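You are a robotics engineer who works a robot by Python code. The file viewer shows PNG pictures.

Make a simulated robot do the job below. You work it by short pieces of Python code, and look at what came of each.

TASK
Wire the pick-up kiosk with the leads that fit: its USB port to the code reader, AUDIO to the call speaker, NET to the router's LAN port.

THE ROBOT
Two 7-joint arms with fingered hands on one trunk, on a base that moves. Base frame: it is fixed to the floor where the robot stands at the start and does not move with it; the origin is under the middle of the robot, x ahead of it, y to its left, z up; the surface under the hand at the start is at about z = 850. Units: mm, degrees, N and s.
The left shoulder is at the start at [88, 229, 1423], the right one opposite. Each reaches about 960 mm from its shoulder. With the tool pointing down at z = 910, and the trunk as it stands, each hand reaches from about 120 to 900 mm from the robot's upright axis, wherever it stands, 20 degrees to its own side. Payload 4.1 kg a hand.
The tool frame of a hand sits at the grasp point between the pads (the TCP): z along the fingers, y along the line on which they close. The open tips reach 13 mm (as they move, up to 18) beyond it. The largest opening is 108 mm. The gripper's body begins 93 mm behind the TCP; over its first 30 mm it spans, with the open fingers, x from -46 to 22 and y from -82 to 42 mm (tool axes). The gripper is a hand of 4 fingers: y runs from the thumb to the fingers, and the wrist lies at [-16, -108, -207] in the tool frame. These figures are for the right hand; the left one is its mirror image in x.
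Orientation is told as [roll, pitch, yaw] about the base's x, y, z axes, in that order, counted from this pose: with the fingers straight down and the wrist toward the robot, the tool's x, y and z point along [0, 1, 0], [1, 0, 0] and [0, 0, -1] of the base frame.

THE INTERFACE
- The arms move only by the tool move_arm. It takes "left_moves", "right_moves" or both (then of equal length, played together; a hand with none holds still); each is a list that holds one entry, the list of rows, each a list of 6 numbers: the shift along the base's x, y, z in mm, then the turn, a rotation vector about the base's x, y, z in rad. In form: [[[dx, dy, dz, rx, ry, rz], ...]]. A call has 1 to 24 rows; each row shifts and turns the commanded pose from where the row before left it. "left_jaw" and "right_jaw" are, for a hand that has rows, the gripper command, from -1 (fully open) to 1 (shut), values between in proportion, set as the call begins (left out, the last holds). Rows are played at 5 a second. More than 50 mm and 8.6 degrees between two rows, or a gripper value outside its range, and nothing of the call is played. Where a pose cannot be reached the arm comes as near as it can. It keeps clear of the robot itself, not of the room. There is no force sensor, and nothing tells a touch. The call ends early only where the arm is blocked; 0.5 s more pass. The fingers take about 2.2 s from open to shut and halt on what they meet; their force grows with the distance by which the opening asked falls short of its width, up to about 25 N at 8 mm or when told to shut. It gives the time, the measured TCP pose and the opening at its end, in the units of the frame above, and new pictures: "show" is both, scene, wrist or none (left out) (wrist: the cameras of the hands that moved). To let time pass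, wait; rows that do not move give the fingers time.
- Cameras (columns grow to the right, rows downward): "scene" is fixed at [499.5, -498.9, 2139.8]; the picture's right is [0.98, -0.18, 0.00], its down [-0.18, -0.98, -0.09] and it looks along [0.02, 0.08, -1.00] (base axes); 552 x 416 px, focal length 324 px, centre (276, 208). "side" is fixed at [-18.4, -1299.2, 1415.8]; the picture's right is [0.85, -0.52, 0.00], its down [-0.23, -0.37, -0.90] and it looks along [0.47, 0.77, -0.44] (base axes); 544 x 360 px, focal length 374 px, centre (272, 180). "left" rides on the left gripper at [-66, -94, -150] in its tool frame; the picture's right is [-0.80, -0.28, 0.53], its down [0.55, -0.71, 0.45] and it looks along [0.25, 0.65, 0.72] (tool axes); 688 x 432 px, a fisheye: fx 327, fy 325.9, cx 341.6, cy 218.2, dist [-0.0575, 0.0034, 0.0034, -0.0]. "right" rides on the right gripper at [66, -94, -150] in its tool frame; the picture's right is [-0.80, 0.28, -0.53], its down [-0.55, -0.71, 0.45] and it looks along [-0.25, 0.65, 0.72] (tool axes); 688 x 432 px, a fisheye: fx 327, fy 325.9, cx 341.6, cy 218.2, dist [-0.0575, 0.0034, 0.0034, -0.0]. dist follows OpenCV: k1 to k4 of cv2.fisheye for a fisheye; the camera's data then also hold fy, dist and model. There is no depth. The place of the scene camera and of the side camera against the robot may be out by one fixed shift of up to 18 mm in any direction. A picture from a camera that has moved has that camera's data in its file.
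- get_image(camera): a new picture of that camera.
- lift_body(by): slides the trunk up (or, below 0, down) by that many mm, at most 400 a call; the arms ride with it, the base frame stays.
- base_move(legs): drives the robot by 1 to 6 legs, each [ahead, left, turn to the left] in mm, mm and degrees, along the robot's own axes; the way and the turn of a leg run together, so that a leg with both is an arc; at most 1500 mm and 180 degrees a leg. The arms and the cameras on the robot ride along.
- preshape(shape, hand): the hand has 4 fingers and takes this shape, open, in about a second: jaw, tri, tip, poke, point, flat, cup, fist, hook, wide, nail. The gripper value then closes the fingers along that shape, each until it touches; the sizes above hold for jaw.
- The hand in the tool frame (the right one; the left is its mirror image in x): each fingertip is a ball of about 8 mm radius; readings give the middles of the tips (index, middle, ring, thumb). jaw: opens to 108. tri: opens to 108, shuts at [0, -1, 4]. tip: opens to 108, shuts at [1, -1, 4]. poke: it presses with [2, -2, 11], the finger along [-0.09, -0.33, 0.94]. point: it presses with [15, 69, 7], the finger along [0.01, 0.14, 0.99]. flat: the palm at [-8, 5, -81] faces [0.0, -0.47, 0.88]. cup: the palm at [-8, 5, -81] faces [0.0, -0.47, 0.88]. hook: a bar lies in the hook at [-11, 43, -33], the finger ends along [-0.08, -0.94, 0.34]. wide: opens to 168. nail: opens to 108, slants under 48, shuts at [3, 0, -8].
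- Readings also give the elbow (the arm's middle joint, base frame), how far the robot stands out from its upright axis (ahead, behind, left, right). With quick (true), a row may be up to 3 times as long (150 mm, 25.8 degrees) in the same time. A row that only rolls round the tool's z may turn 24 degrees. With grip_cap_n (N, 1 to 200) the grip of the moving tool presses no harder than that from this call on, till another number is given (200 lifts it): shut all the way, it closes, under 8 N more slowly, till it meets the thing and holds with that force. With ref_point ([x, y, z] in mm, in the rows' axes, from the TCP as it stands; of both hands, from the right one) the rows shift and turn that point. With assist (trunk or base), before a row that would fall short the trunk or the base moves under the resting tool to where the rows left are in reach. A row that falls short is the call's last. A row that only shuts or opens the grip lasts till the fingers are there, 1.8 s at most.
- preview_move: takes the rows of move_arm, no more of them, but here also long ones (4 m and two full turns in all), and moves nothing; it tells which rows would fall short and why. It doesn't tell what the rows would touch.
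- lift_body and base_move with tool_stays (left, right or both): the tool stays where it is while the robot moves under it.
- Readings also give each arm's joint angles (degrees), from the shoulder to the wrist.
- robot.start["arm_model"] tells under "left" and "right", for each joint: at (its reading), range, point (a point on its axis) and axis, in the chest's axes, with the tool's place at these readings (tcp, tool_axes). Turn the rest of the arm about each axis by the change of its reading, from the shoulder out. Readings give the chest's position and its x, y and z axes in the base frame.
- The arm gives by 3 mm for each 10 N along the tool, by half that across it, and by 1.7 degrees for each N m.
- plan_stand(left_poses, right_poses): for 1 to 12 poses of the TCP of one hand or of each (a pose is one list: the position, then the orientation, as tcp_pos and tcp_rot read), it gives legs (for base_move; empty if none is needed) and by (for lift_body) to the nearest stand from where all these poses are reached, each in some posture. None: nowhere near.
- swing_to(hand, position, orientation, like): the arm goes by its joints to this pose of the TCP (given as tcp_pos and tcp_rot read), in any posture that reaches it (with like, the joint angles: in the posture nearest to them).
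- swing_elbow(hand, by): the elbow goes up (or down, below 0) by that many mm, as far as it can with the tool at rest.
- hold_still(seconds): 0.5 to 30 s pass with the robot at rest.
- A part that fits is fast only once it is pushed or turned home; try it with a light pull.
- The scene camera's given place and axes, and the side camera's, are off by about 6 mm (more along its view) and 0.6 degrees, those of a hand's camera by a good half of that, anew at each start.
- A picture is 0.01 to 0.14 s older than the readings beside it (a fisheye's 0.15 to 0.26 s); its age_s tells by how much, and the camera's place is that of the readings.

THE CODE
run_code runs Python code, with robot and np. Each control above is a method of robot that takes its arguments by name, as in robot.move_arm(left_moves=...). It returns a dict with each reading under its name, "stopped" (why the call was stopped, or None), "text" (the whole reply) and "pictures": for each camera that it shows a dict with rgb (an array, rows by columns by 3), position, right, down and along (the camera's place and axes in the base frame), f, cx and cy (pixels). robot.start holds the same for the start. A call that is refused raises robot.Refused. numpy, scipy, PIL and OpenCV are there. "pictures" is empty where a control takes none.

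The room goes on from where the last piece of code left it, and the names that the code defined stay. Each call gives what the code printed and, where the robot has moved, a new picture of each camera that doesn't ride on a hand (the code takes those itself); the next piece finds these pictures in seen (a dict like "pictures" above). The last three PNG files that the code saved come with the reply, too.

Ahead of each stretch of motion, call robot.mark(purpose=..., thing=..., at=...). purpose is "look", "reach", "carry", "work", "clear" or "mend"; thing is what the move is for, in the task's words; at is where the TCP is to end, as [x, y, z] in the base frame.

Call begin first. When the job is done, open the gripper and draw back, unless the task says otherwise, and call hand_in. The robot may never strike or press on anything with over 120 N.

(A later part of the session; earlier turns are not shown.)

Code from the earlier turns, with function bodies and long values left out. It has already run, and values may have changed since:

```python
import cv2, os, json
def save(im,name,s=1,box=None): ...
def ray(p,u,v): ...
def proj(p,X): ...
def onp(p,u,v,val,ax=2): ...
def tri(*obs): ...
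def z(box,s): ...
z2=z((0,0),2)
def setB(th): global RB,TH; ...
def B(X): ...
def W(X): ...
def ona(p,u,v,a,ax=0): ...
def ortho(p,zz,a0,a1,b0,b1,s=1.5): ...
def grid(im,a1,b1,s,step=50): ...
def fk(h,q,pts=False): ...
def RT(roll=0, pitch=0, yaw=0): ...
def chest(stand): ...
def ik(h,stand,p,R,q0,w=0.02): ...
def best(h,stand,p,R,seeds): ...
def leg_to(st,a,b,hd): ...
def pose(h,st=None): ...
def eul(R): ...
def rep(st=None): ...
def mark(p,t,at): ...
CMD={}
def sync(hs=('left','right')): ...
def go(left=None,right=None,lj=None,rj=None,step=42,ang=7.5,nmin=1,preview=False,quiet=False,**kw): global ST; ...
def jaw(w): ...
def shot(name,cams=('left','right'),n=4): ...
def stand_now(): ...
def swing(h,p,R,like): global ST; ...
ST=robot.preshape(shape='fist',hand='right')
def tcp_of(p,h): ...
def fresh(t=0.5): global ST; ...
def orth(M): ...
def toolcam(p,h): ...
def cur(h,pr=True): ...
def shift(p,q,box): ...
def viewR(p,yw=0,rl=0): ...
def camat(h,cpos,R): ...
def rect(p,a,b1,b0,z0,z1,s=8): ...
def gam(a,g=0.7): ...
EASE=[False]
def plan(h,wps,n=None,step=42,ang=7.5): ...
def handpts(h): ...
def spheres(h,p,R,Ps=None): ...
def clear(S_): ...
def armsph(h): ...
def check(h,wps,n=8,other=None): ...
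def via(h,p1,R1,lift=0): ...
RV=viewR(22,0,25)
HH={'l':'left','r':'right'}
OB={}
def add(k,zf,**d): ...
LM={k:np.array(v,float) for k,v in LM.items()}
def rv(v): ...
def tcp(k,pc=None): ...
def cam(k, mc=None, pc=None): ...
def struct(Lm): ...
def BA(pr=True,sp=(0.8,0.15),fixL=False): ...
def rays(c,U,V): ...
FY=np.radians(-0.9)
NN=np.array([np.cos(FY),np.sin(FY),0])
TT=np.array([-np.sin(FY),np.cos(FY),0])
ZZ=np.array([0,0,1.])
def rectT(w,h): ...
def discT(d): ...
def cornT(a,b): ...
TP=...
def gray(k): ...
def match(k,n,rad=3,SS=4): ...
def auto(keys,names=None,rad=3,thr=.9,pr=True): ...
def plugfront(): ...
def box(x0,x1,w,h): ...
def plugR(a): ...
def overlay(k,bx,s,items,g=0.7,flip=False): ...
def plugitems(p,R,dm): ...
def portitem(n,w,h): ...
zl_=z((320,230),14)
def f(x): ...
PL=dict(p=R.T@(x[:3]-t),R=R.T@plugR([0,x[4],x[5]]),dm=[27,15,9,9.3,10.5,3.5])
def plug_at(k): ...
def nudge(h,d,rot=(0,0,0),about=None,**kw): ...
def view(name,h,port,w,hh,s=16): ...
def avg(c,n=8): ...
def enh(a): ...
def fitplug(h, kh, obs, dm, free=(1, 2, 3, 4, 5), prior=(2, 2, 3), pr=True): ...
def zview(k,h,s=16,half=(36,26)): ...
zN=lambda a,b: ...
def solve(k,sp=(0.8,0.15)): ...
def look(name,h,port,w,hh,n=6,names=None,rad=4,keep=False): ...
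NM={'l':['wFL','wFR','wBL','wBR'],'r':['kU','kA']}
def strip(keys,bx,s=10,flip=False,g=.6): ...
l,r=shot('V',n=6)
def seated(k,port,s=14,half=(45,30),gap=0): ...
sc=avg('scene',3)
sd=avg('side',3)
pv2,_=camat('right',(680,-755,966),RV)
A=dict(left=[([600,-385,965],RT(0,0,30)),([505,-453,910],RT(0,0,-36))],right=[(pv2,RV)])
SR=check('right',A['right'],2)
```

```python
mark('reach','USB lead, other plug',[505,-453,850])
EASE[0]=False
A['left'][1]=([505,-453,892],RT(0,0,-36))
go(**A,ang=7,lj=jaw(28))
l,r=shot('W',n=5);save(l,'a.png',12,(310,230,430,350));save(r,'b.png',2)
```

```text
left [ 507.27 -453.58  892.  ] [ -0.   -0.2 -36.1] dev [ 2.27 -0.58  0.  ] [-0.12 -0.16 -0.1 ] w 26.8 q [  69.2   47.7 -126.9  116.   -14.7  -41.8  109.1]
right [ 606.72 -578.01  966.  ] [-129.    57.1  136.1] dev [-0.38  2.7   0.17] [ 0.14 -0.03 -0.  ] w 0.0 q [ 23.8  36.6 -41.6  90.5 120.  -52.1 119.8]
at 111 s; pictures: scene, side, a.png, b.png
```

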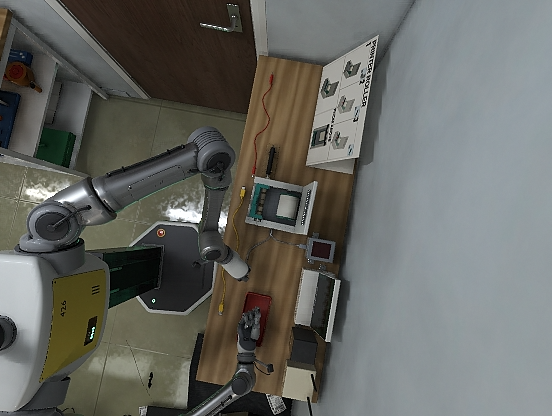

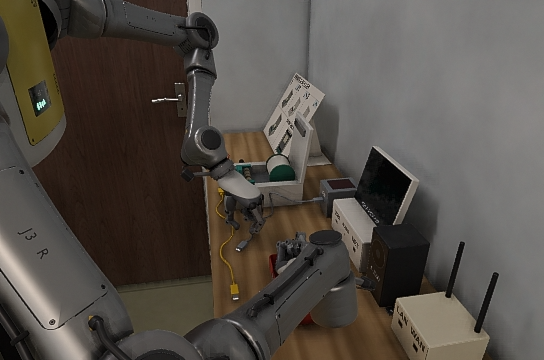

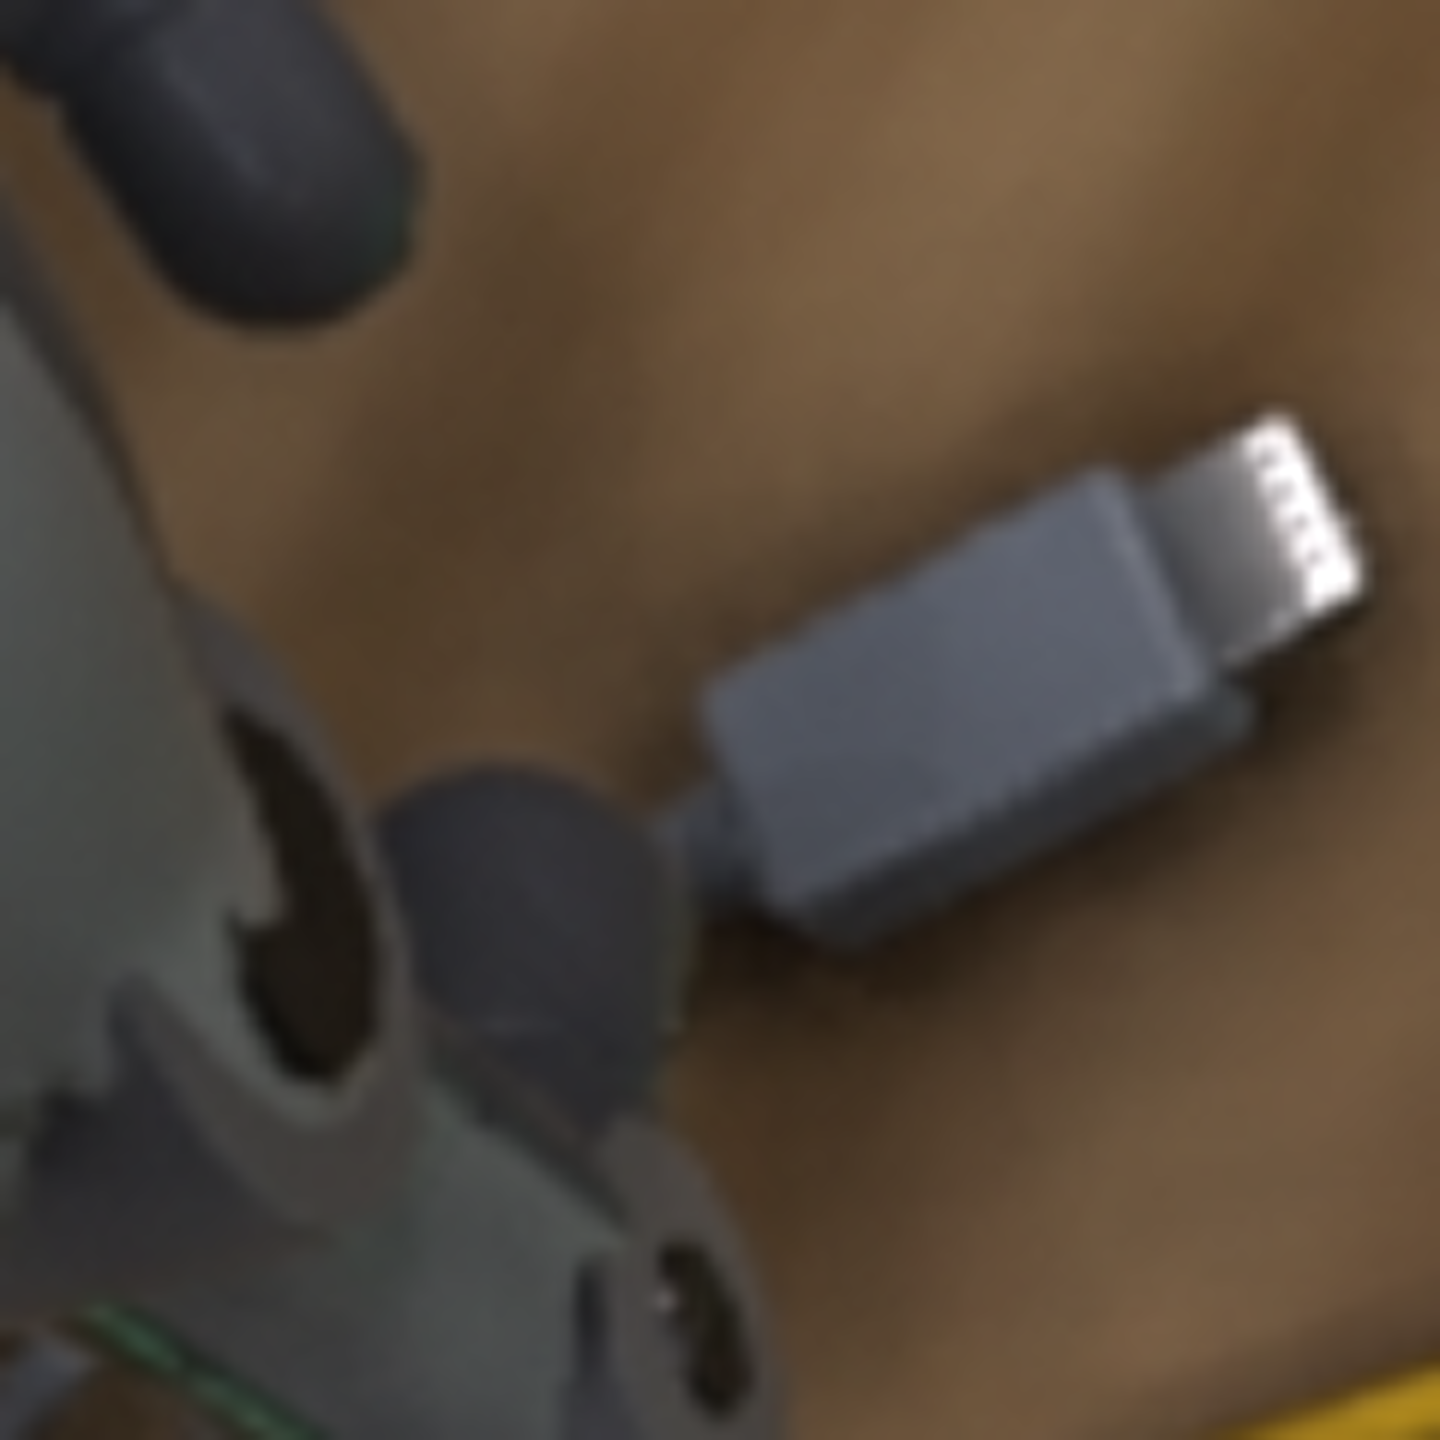

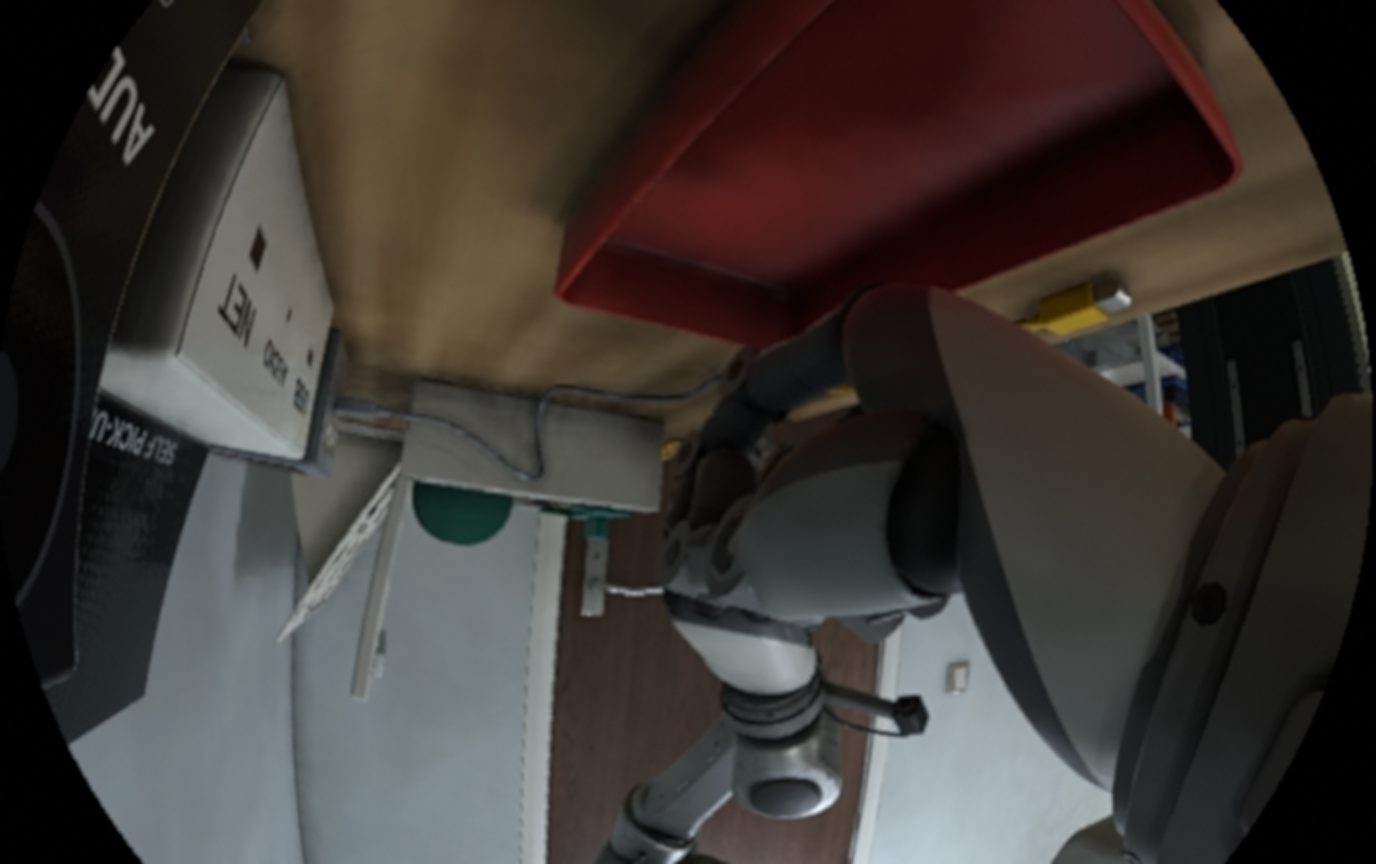

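```python
def flatplug(k,zf,pts,hgt,back,table=850):
    c=cam(k);Q=[onp(c,*zf(*uv),table+hgt) for uv in pts]   # far rear, far front, near front, near rear
    fr=(Q[1]+Q[2])/2;re=(Q[0]+Q[3])/2;d=fr-re;print('len',np.linalg.norm(d),'w',np.linalg.norm(Q[1]-Q[2]),np.linalg.norm(Q[0]-Q[3]));d/=np.linalg.norm(d)
    yaw=np.degrees(np.arctan2(d[1],d[0]))+(90 if k[-1]=='l' else -90);yaw=(yaw+180)%360-180
    g=fr-d*back;t,R=tcp(k);h=HH[k[-1]];print('shoulder',fr,'yaw',yaw,'grasp',g,'tcp-cmd',t-CMD[h][0],eul(R))
    return g,yaw
zf=z((310,230),12)
g,yw=flatplug('Wl',zf,[(697,697),(1103,462),(1210,685),(778,912)],9,21)
print(onp(cam('Wl'),*zf(843,955),850),onp(cam('Wl'),*zf(778,912),859))
off=tcp('Wl')[0]-CMD['left'][0];off[2]=0
```

```text
len 26.564203482150496 w 14.850390823794303 14.162897244676863
shoulder [ 491.41 -472.88  859.  ] yaw -38.38319698267847 grasp [ 504.45 -456.42  859.  ] tcp-cmd [ 2.44 -0.47  0.85] [ -0.06  -0.07 -36.17]
[ 502.52 -447.22  850.  ] [ 502.27 -447.77  859.  ]
at 111 s; pictures: none, as the robot has not moved
```

```python
EASE[0]=True
gp=g-off*.7
go(left=[([gp[0],gp[1],868],RT(0,0,yw)),([gp[0],gp[1],848.7],None)],step=12)
l,=shot('X',['left'],n=3);save(l,'a.png',8,(300,220,420,340))
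go(left=[(CMD['left'][0],None)],lj=1.0,grip_cap_n=6)
mark('carry','USB lead to the kiosk',[660,-452,884])
go(left=[(CMD['left'][0]+[0,0,28],None)],lj=1.0,grip_cap_n=25,step=10);print(ST['left_fingertips'])
l,=shot('Y',['left'],n=4);save(l,'b.png',14,(320,230,400,310))
A=dict(left=[([555,-470,915],RT(0,0,20)),([655,-451,890],RT(0,0,89.1))])
check('left',A['left'],6)
```

```text
left [ 502.81 -457.37  850.  ] [ -0.2  -0.2 -38.2] dev [ 0.07 -1.28  1.3 ] [-0.28 -0.03  0.18] w 27.1 q [  63.9   44.8 -125.5  108.4  -18.7  -38.1  109.5]
left [ 502.71 -457.4   849.9 ] [ -0.3  -0.2 -38.2] dev [-0.03 -1.32  1.2 ] [-0.36  0.03  0.18] w 14.5 q [  63.9   44.8 -125.5  108.4  -18.7  -38.1  109.5]
left [ 500.93 -458.06  878.1 ] [ -0.2  -0.1 -38.2] dev [-1.81 -1.98  1.4 ] [-0.22  0.05  0.18] w 12.4 q [  67.9   46.4 -127.   113.6  -16.4  -40.   108.9]
[[-2.9, 12.8, -7.9], [8.8, -3.8, -60.9], [27.1, -5.7, -69.3], [-0.8, -13.1, -8.5]]
[ 519. -464.  898.] [  51.   47. -103.  120.   -0.  -62.   96.] err 0.0 mrg 24 [(47, 'table', 0), (68, 'tray', 5)] arms 91
[ 538. -469.  912.] [ 42.  40. -90. 119.   4. -82. 100.] err 0.0 mrg 25 [(61, 'table', 0), (76, 'tray', 0)] arms 91
[ 561. -470.  915.] [ 43.  33. -85. 114.  10. -97. 113.] err 0.0 mrg 18 [(64, 'table', 0), (73, 'tray', 1)] arms 93
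[ 588. -467.  912.] [  54.   29.  -91.  108.   27. -103.  137.] err 0.1 mrg 12 [(61, 'table', 0), (65, 'tray', 2)] arms 60
[ 620. -461.  905.] [  61.   24.  -94.   97.   45. -103.  155.] err 0.1 mrg 12 [(54, 'table', 0), (59, 'tray', 2)] arms 47
[ 655. -451.  890.] [  64.   19.  -92.   80.   58. -102.  165.] err 0.1 mrg 7 [(39, 'table', 0), (55, 'tray', 2)] arms 42
at 115 s; pictures: scene, side, a.png, b.png
```

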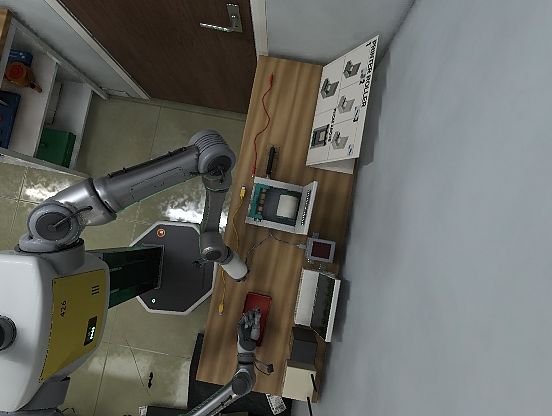

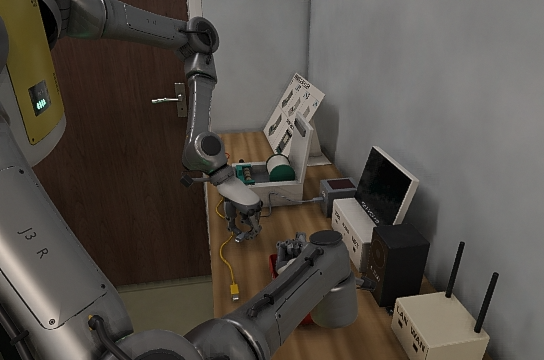

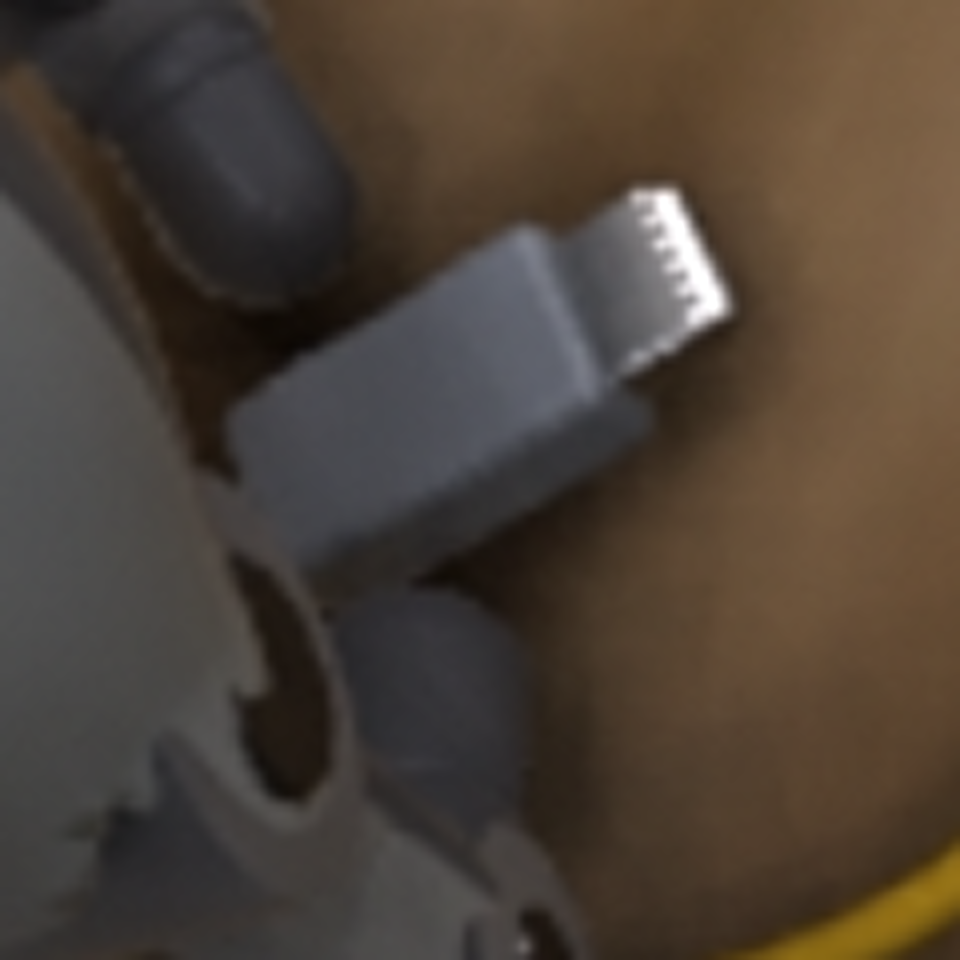

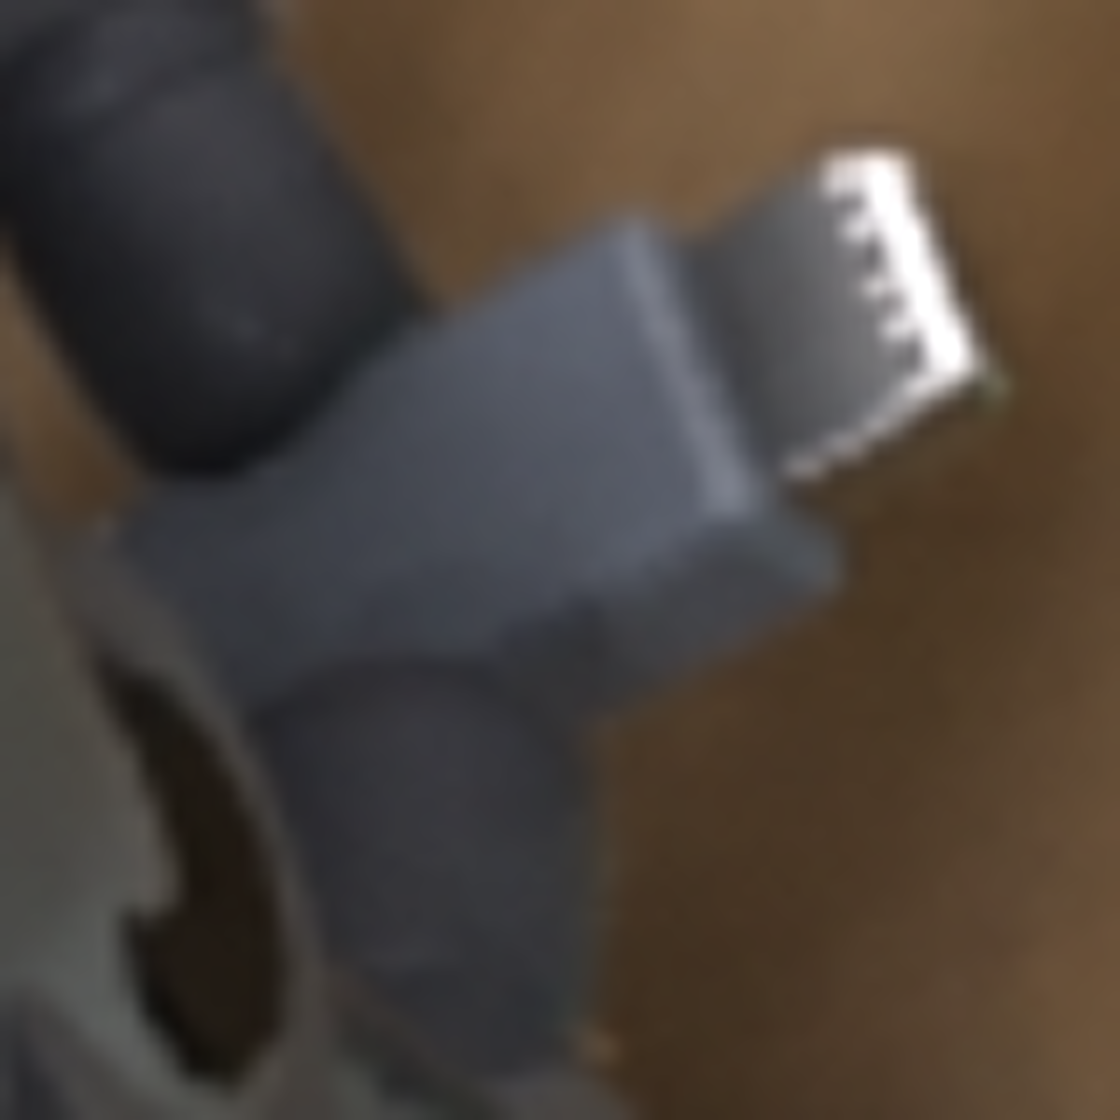

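```python
A=dict(left=[([560,-462,915],RT(0,0,20)),([662,-450,888],RT(0,0,89.1))])
go(**A)
l,r=shot('Z',n=8);auto(['Zl','Zr'],['kU','kA','kN','wFL','wFR','wBL','wBR'],5)
save(l,'a.png',2);save(l,'b.png',14,(320,230,400,310));save(gam(r['rgb'])[::-1,::-1],'c.png',8,(688-290,432-240,688-140,432-140))
```

```text
left [ 660.94 -452.5   890.6 ] [ 0.3 -0.3 88.8] dev [-1.06 -2.5   2.6 ] [ 0.31  0.29 -0.3 ] w 10.7 q [  60.6   17.7  -87.2   78.    52.6 -104.9  161.2]
Zl [('kU', np.float64(0.98), [0.7, 2.7]), ('kA', np.float64(0.95), [-0.1, 1.9]), ('kN', np.float64(0.98), [-0.8, 0.9]), ('wFL', np.float64(0.96), [0.3, 1.6]), ('wFR', np.float64(0.99), [1.3, 2.4])]
Zr [('kU', np.float64(0.97), [-0.7, 0.2]), ('kA', np.float64(0.96), [-0.8, 0.4]), ('kN', np.float64(0.99), [-1.0, 0.7])]
at 121 s; pictures: scene, side, a.png, b.png, c.png
```

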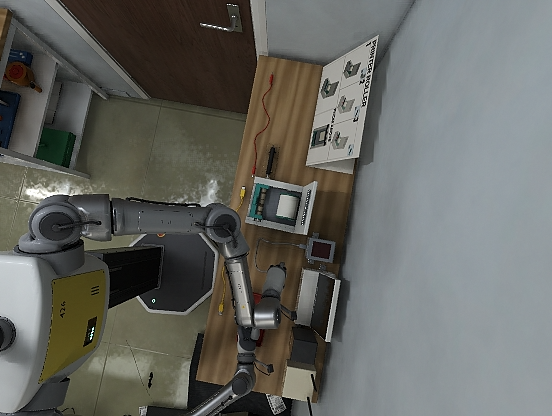

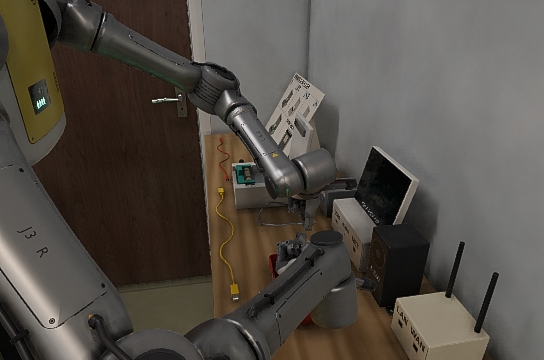

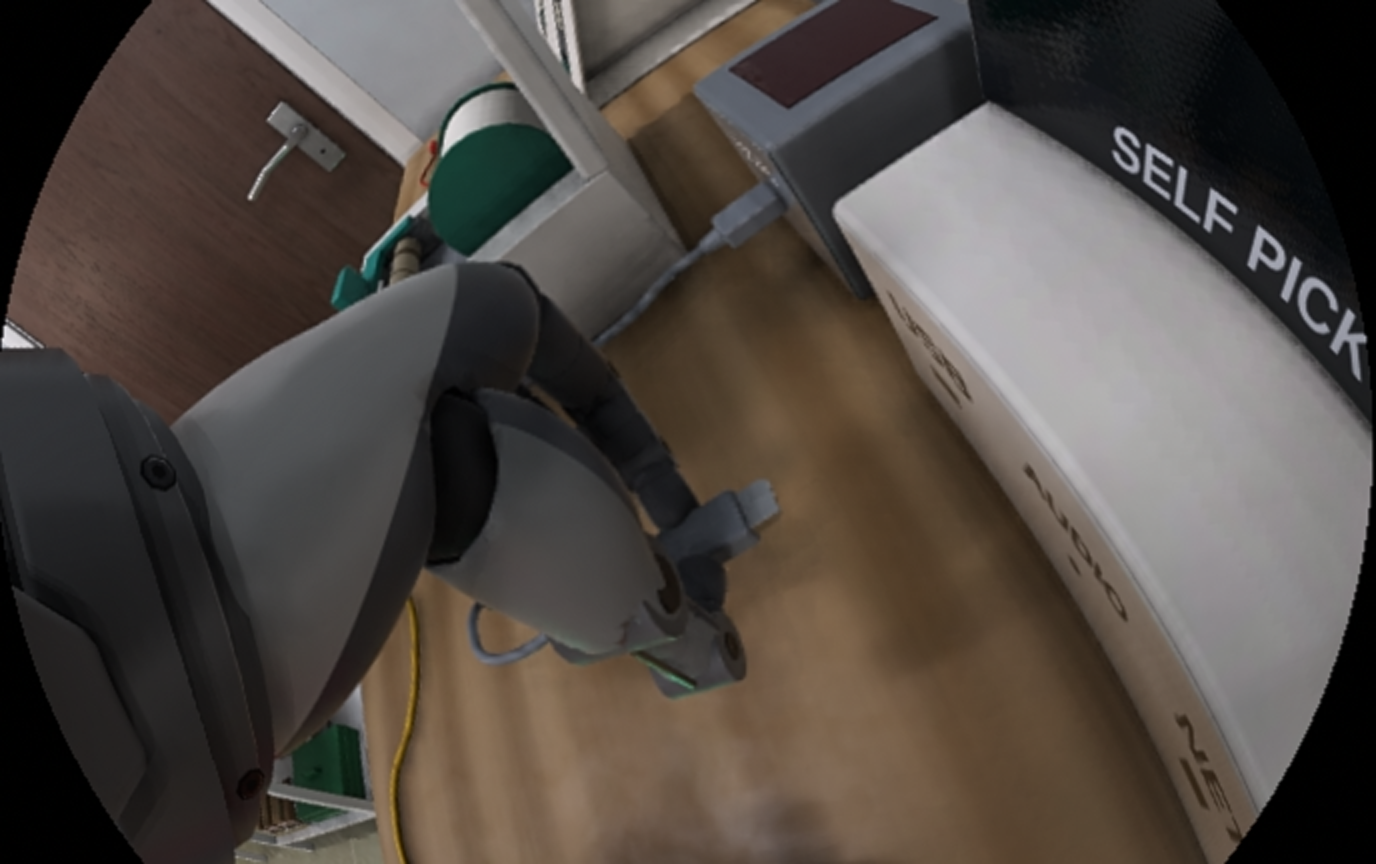

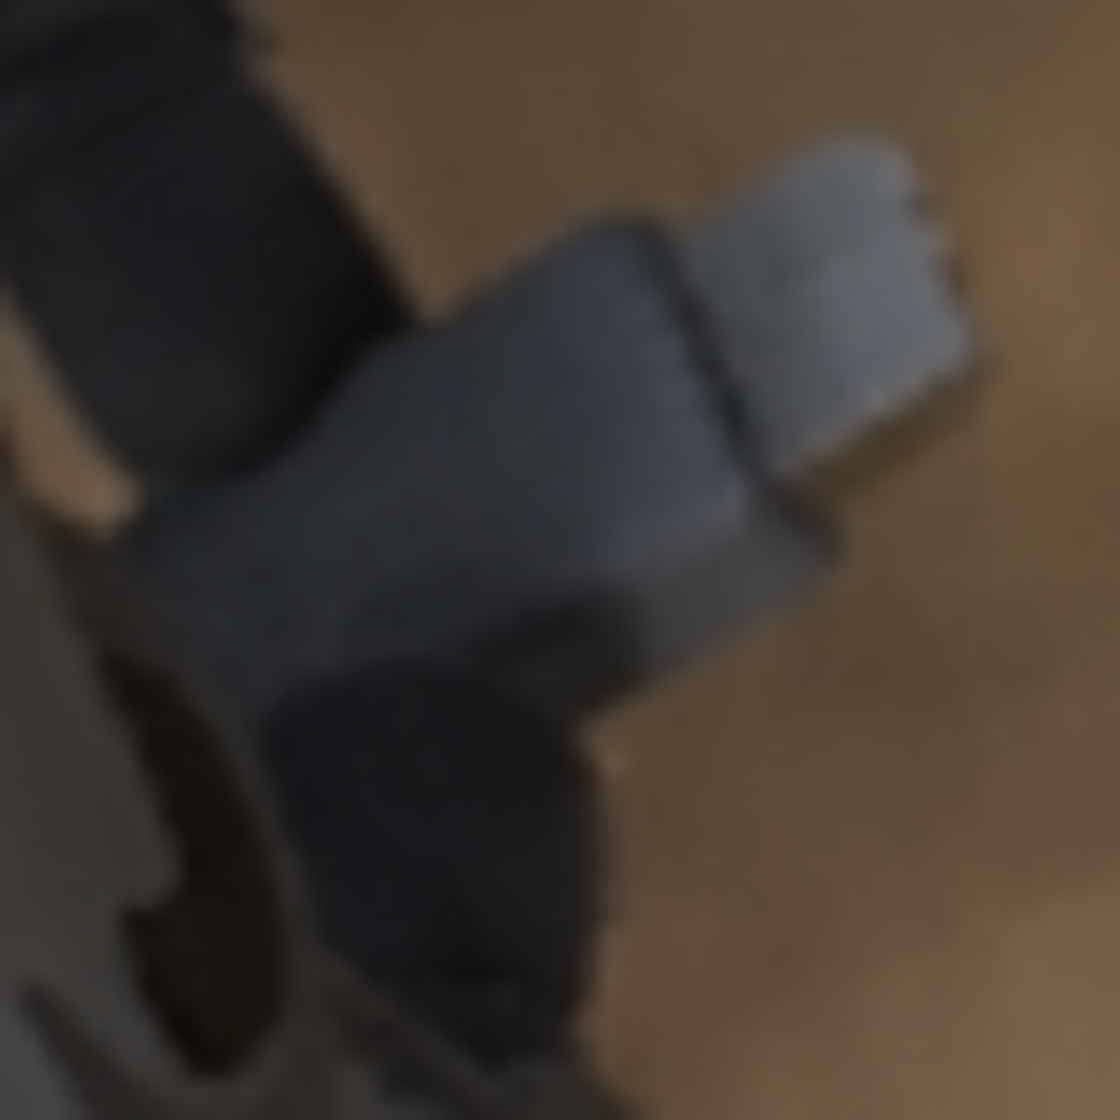

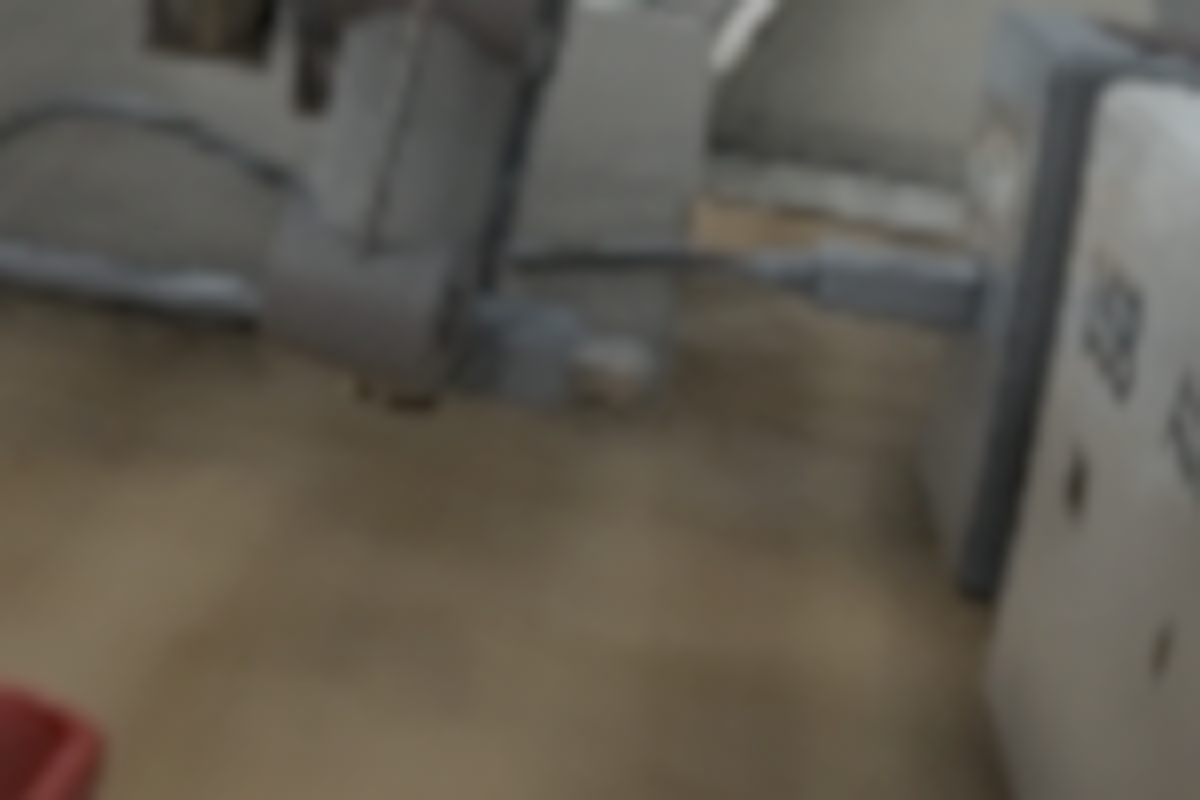

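```python
def addpatch(n,k,uv,P0_,e1,e2,h1,h2):
    c=cam(k);o,d=ray(c,*uv);nr=np.cross(e1,e2);X=o+d*((P0_-o)@nr)/(d@nr);LM[n]=X.copy();sc_=8
    s_,t_=np.meshgrid(np.arange(-(h1+6)*sc_,(h1+6)*sc_+1)/sc_,np.arange(-(h2+6)*sc_,(h2+6)*sc_+1)/sc_)
    p_=proj(c,X+s_.reshape(-1,1)*e1+t_.reshape(-1,1)*e2).astype(np.float32)
    tex=cv2.remap(gray(k),p_[:,0].reshape(s_.shape),p_[:,1].reshape(s_.shape),cv2.INTER_CUBIC,borderMode=cv2.BORDER_REPLICATE)
    TP[n]=(e1,e2,lambda s,t:cv2.remap(tex,((s+h1+6)*sc_).astype(np.float32),((t+h2+6)*sc_).astype(np.float32),cv2.INTER_LINEAR,borderMode=cv2.BORDER_REPLICATE),h1,h2)
    OB[(k,n)]=(np.array(uv,float),.15);return X
BA(False)
X,e=tri((cam('Zl'),*z2(1125,150)),(cam('Ml'),*z2(1017,494)),(cam('Ll'),*z2(1142,444)));print(X,e)
UP=NN*np.sin(np.radians(20))+ZZ*np.cos(np.radians(20))
for n,uv in [('s1',(1143,160)),('s2',(1205,215)),('s3',(1295,278))]: print(addpatch(n,'Zl',z2(*uv),X,TT,UP,8,6))
print(addpatch('s4','Ml',z2(1112,610),X,TT,UP,12,6))
auto(['Zl','Ml','Ll','Nl','Al','2l','Ar','Lr','Wr'],['s1','s2','s3','s4'],3)
BA()
obs=[('Zl',zl_,('t',0,-1,-1),('t',1,-1,-1),[(850,503),(965,420)],.35),('Zl',zl_,('t',0,-1,1),('t',1,-1,1),[(800,462),(940,372)],.3),('Zl',zl_,('t',0,1,1),('t',1,1,1),[(710,220),(815,150)],.3),
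 ('Zl',zl_,('b',0,1,1),('b',-1,1,1),[(450,312),(580,222),(125,525)],.3),('Zl',zl_,('b',0,-1,-1),('b',-1,-1,-1),[(610,715),(800,595)],.3),
 ('Zl',zl_,('b',0,1,1),None,(615,200),.4),('Zl',zl_,('b',0,-1,1),None,(748,492),.4),('Zl',zl_,('b',0,-1,-1),None,(848,555),.4),('Zl',zl_,('t',1,-1,1),None,(980,352),.4),('Zl',zl_,('t',1,1,1),None,(860,122),.5)]
zq=lambda a,b:z((140,140),8)(1199-a,799-b)
obs+=[('Zr',zq,('b',0,1,1),('b',-1,1,1),[(545,303)],.4),('Zr',zq,('b',0,-1,-1),('b',-1,-1,-1),[(530,405),(470,395)],.4),('Zr',zq,('t',0,1,1),('t',1,1,1),[(615,338)],.4)]
fitplug('left','Zl',obs,[26.5,14.3,9.05,9.5,11.35,4.0],free=(3,),prior=(2,2,3))
view('Z','left','kU',13.2,5.6)
```

```text
[ 806.9  -470.36  947.18] [0.8, 0.6, 0.9]
[ 806.81 -474.72  947.14]
[ 805.85 -492.99  945.27]
[ 806.42 -516.48  947.86]
[ 805.52 -548.78  946.78]
Zl [('s1', np.float64(0.99), [-0.0, 0.0]), ('s2', np.float64(0.99), [-0.0, -0.0]), ('s3', np.float64(0.99), [0.0, 0.0])]
Ml [('s1', np.float64(0.92), [0.4, -0.3]), ('s3', np.float64(0.95), [0.5, -0.1]), ('s4', np.float64(0.97), [-0.0, 0.1])]
Ll [('s1', np.float64(0.95), [0.1, -0.3]), ('s2', np.float64(0.95), [0.2, -0.5]), ('s3', np.float64(0.96), [0.2, -0.1])]
Nl [('s1', np.float64(0.94), [-0.4, -1.1])]
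Al []
2l [('s3', np.float64(0.9), [-0.3, -0.1]), ('s4', np.float64(0.9), [-0.1, 0.4])]
Ar [('s1', np.float64(0.9), [0.3, 0.2]), ('s2', np.float64(0.97), [-0.2, 0.1]), ('s3', np.float64(0.97), [-0.2, 0.1])]
Lr [('s1', np.float64(0.91), [-0.2, 0.2]), ('s2', np.float64(0.98), [-0.4, 0.4]), ('s3', np.float64(0.96), [-0.2, 0.4])]
Wr [('s2', np.float64(0.95), [-0.6, 0.3]), ('s3', np.float64(0.94), [-1.0, 0.7])]
cost 38.5 n 92 rms 0.17
{'left': array([2.35, 0.06, 0.44, 0.11, 0.1 , 0.1 ]), 'right': array([ 2.94,  4.14,  0.4 ,  0.04, -0.06,  0.24])}
sd mount [0.63 0.89 0.87 0.1  0.09 0.11 0.71 0.83 0.63 0.11 0.12 0.13]
LAN [ 743.27 -796.44  889.99]
WAN [ 742.56 -848.25  890.  ]
kA [ 748.23 -512.38  888.8 ]
kN [ 747.33 -574.52  888.88]
kU [ 749.13 -450.22  888.75]
rU [ 750.91 -332.13  888.75]
s1 [ 807.45 -474.16  946.51]
s2 [ 806.85 -492.27  944.17]
s3 [ 807.12 -516.19  947.13]
s4 [ 805.95 -548.15  944.64]
wBL [ 835.58 -305.29  934.36]
wBR [ 834.85 -361.61  934.36]
wFL [ 767.64 -304.3   934.36]
wFR [ 766.85 -360.59  934.38]
worst [(('2l', 'kU'), [0.8, -0.3]), (('2l', 'kA'), [-0.3, 0.2]), (('Zl', 'wFL'), [0.6, 0.2]), (('2r', 'rU'), [-0.2, 0.0]), (('Ll', 'kA'), [0.2, 0.1]), (('Ar', 's1'), [-0.4, -0.1])]
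pose corr rms [0.37 0.47 0.45 0.04 0.05 0.05]
p [-21.02   1.3   -4.  ] ang [2.18 0.11 0.38] dims [26.5  14.3   9.05  9.65 11.35  4.  ] sd [0.16 0.16 0.23 0.82 1.01 0.72] res [ 2.4  0.7  0.3  0.2 -0.5 -0.7  0.1  1.2 -0.1 -0.7  0.   0.5  0.6  0.4  0.2  0.8  1.4 -0.8 -0.6  0.3  0.  -0.7  0.2  0.1  0.4  1.1  0.1  0.1  0.3]
tip - port (n,t,z) [-55.93  -1.54   5.52] plug rpy [ 2.41  0.33 -0.92] tcp-cmd [ 0.47 -1.53  2.4 ]
at 121 s; pictures: a.png, b.png
```

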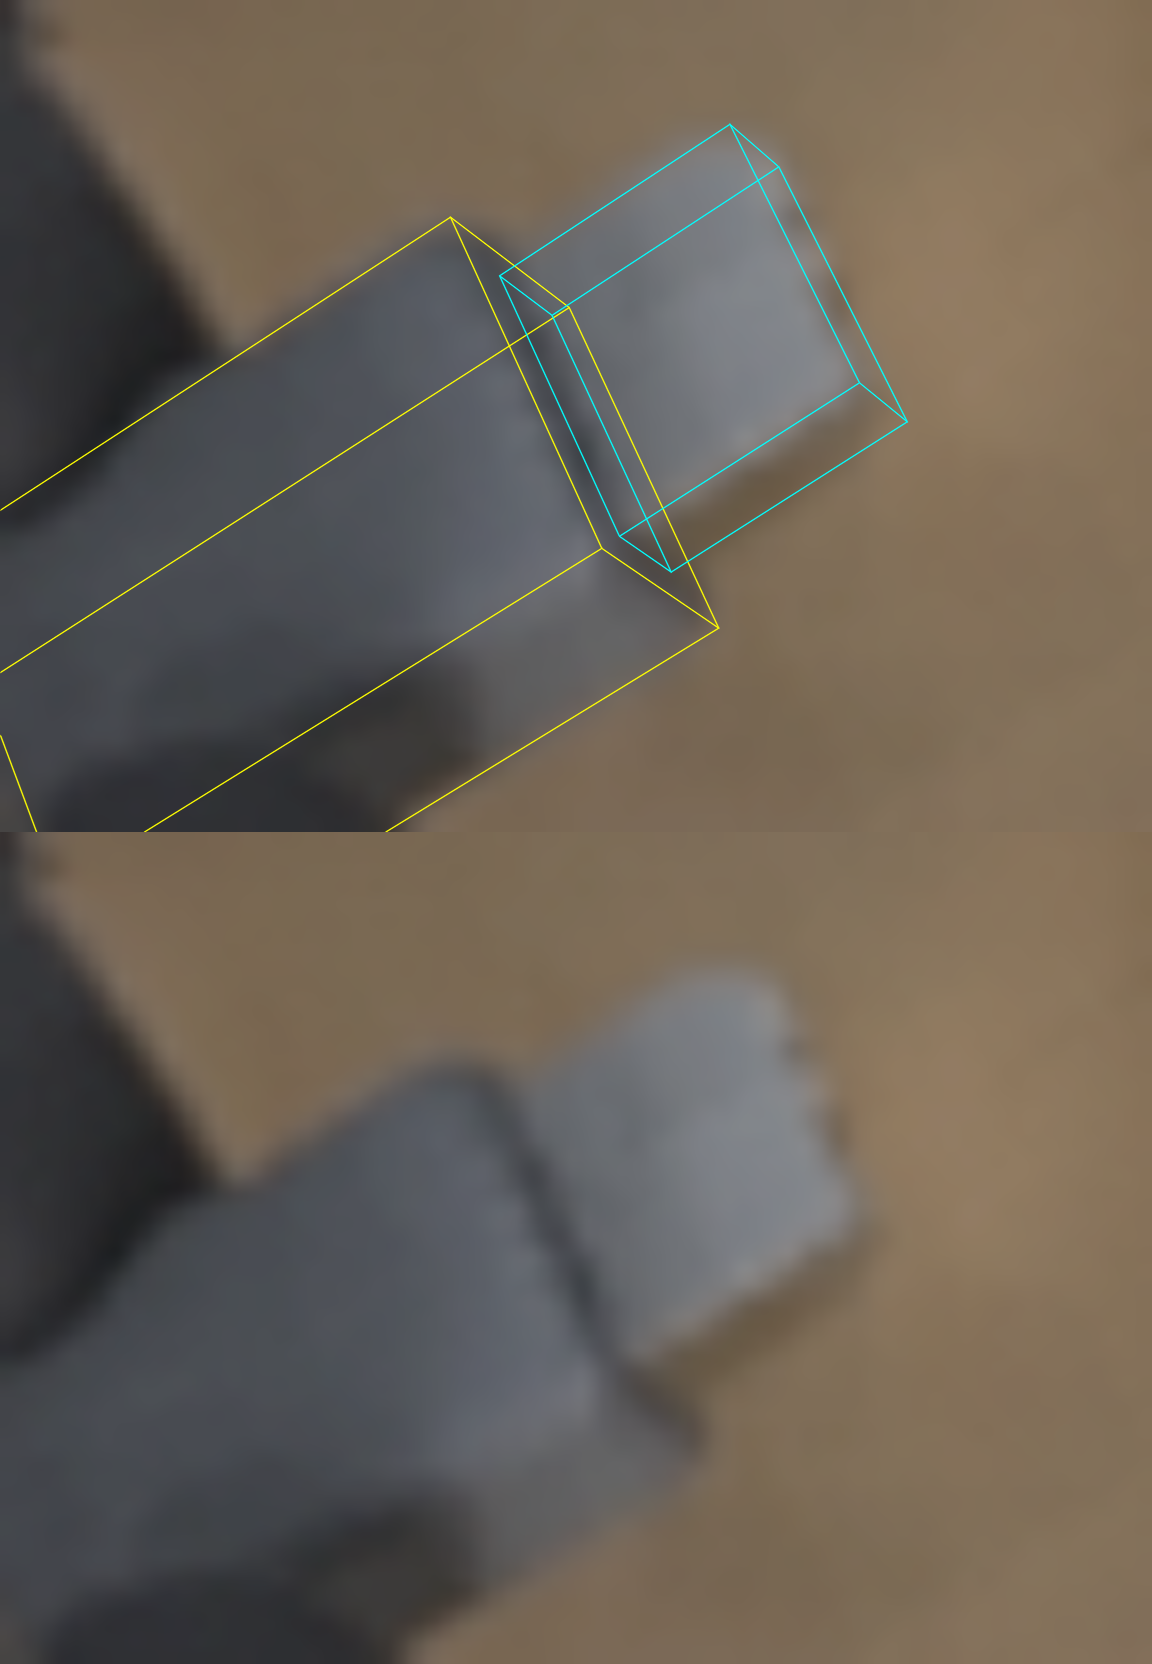

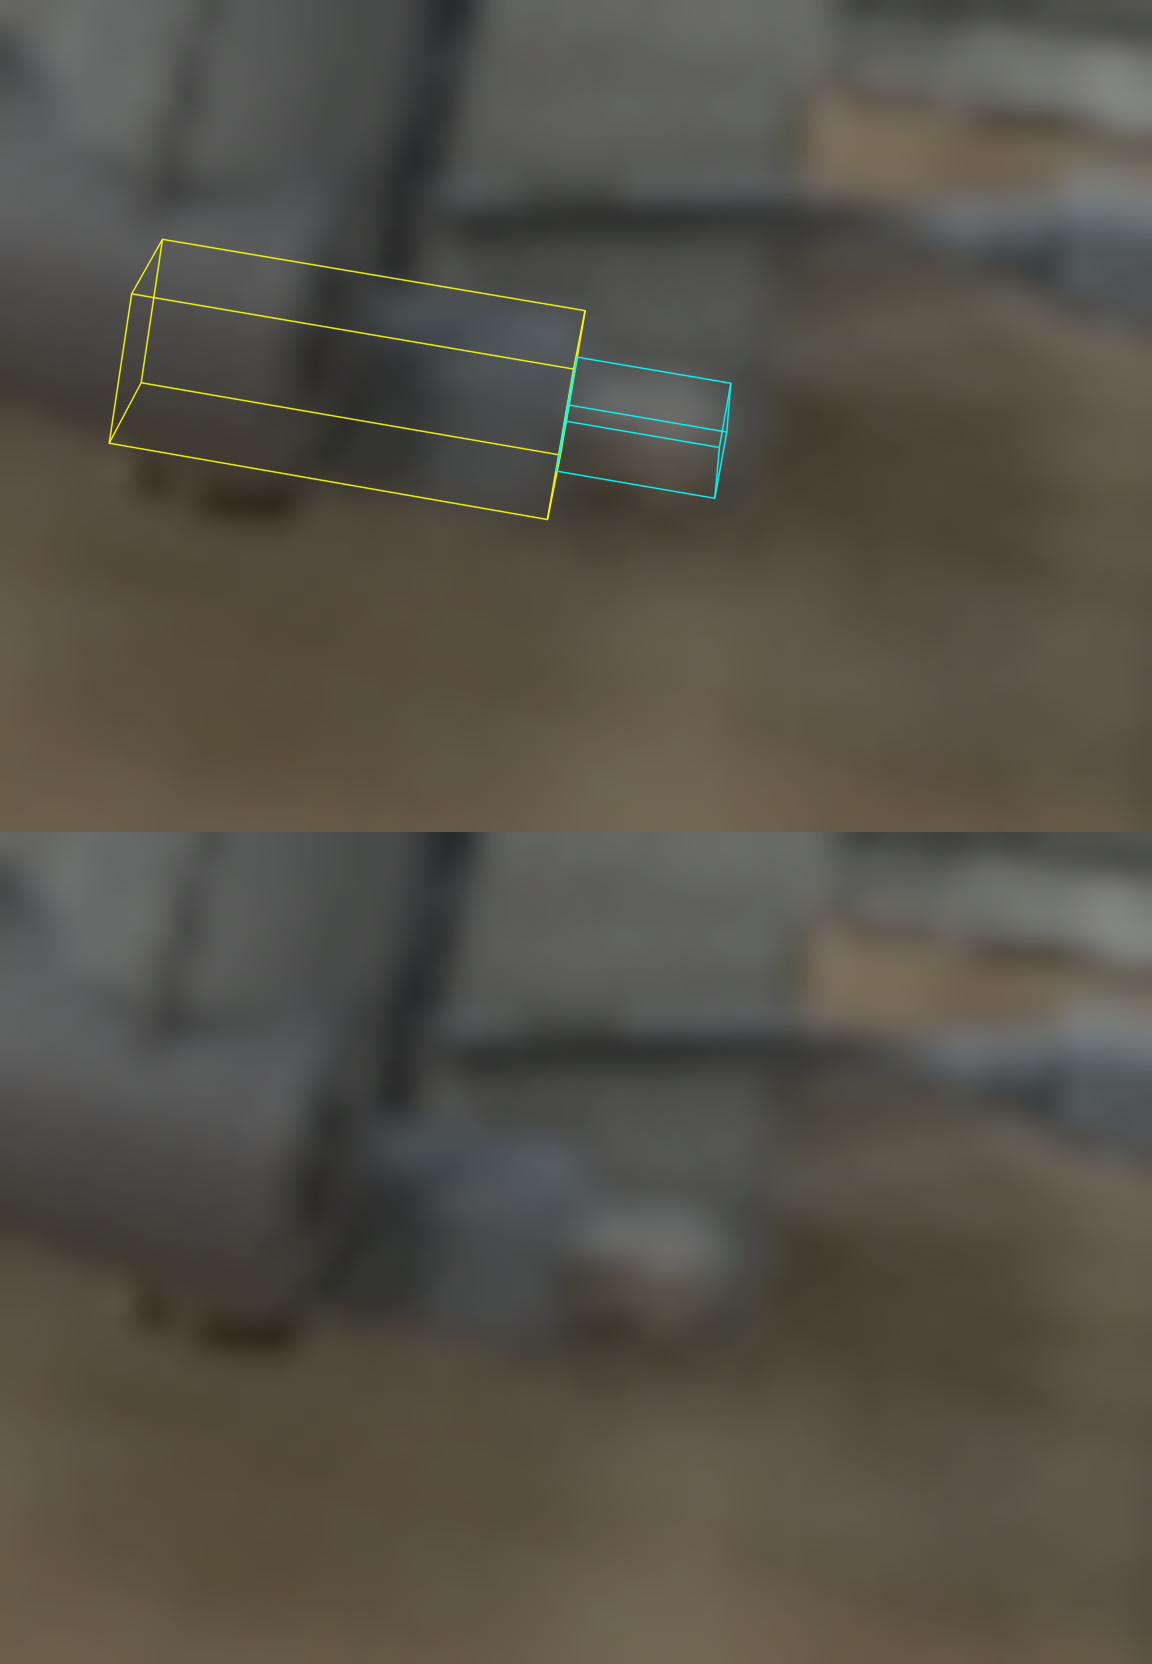

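```python
EASE[0]=True
nudge('left',NN*52.5+TT*1.7+ZZ*-5.2,step=14)
NM={'l':['wFL','wFR','wBL','wBR','s1','s2','s3','s4'],'r':['kA','kN','s2','s3']}
look('a','left','kU',13.2,5.6,names=NM,n=8)
```

```text
left [ 715.23 -451.4   883.6 ] [ 0.3 -0.3 88.8] dev [ 0.71 -2.27  0.8 ] [ 0.31  0.29 -0.3 ] w 10.7 q [ 63.7  12.  -88.4  61.6  54.  -98.3 152.7]
al [('wFL', np.float64(0.99), [-1.0, 0.6]), ('wFR', np.float64(0.99), [-0.8, 1.2]), ('wBL', np.float64(0.98), [-1.2, 0.8]), ('s1', np.float64(0.91), [-2.9, 1.7]), ('s2', np.float64(0.92), [-3.8, 1.4]), ('s3', np.float64(0.94), [-4.2, 1.4])]
ar [('kA', np.float64(0.97), [-0.2, 0.1]), ('kN', np.float64(0.99), [-0.2, 0.3]), ('s2', np.float64(0.94), [0.1, 0.2]), ('s3', np.float64(0.94), [-0.3, 0.2])]
tip - port (n,t,z) [-3.77 -1.95  0.19] plug rpy [ 2.28  0.42 -0.94] tcp-cmd [ 0.09 -3.64  2.33]
at 123 s; pictures: scene, side, a.png, b.png
```

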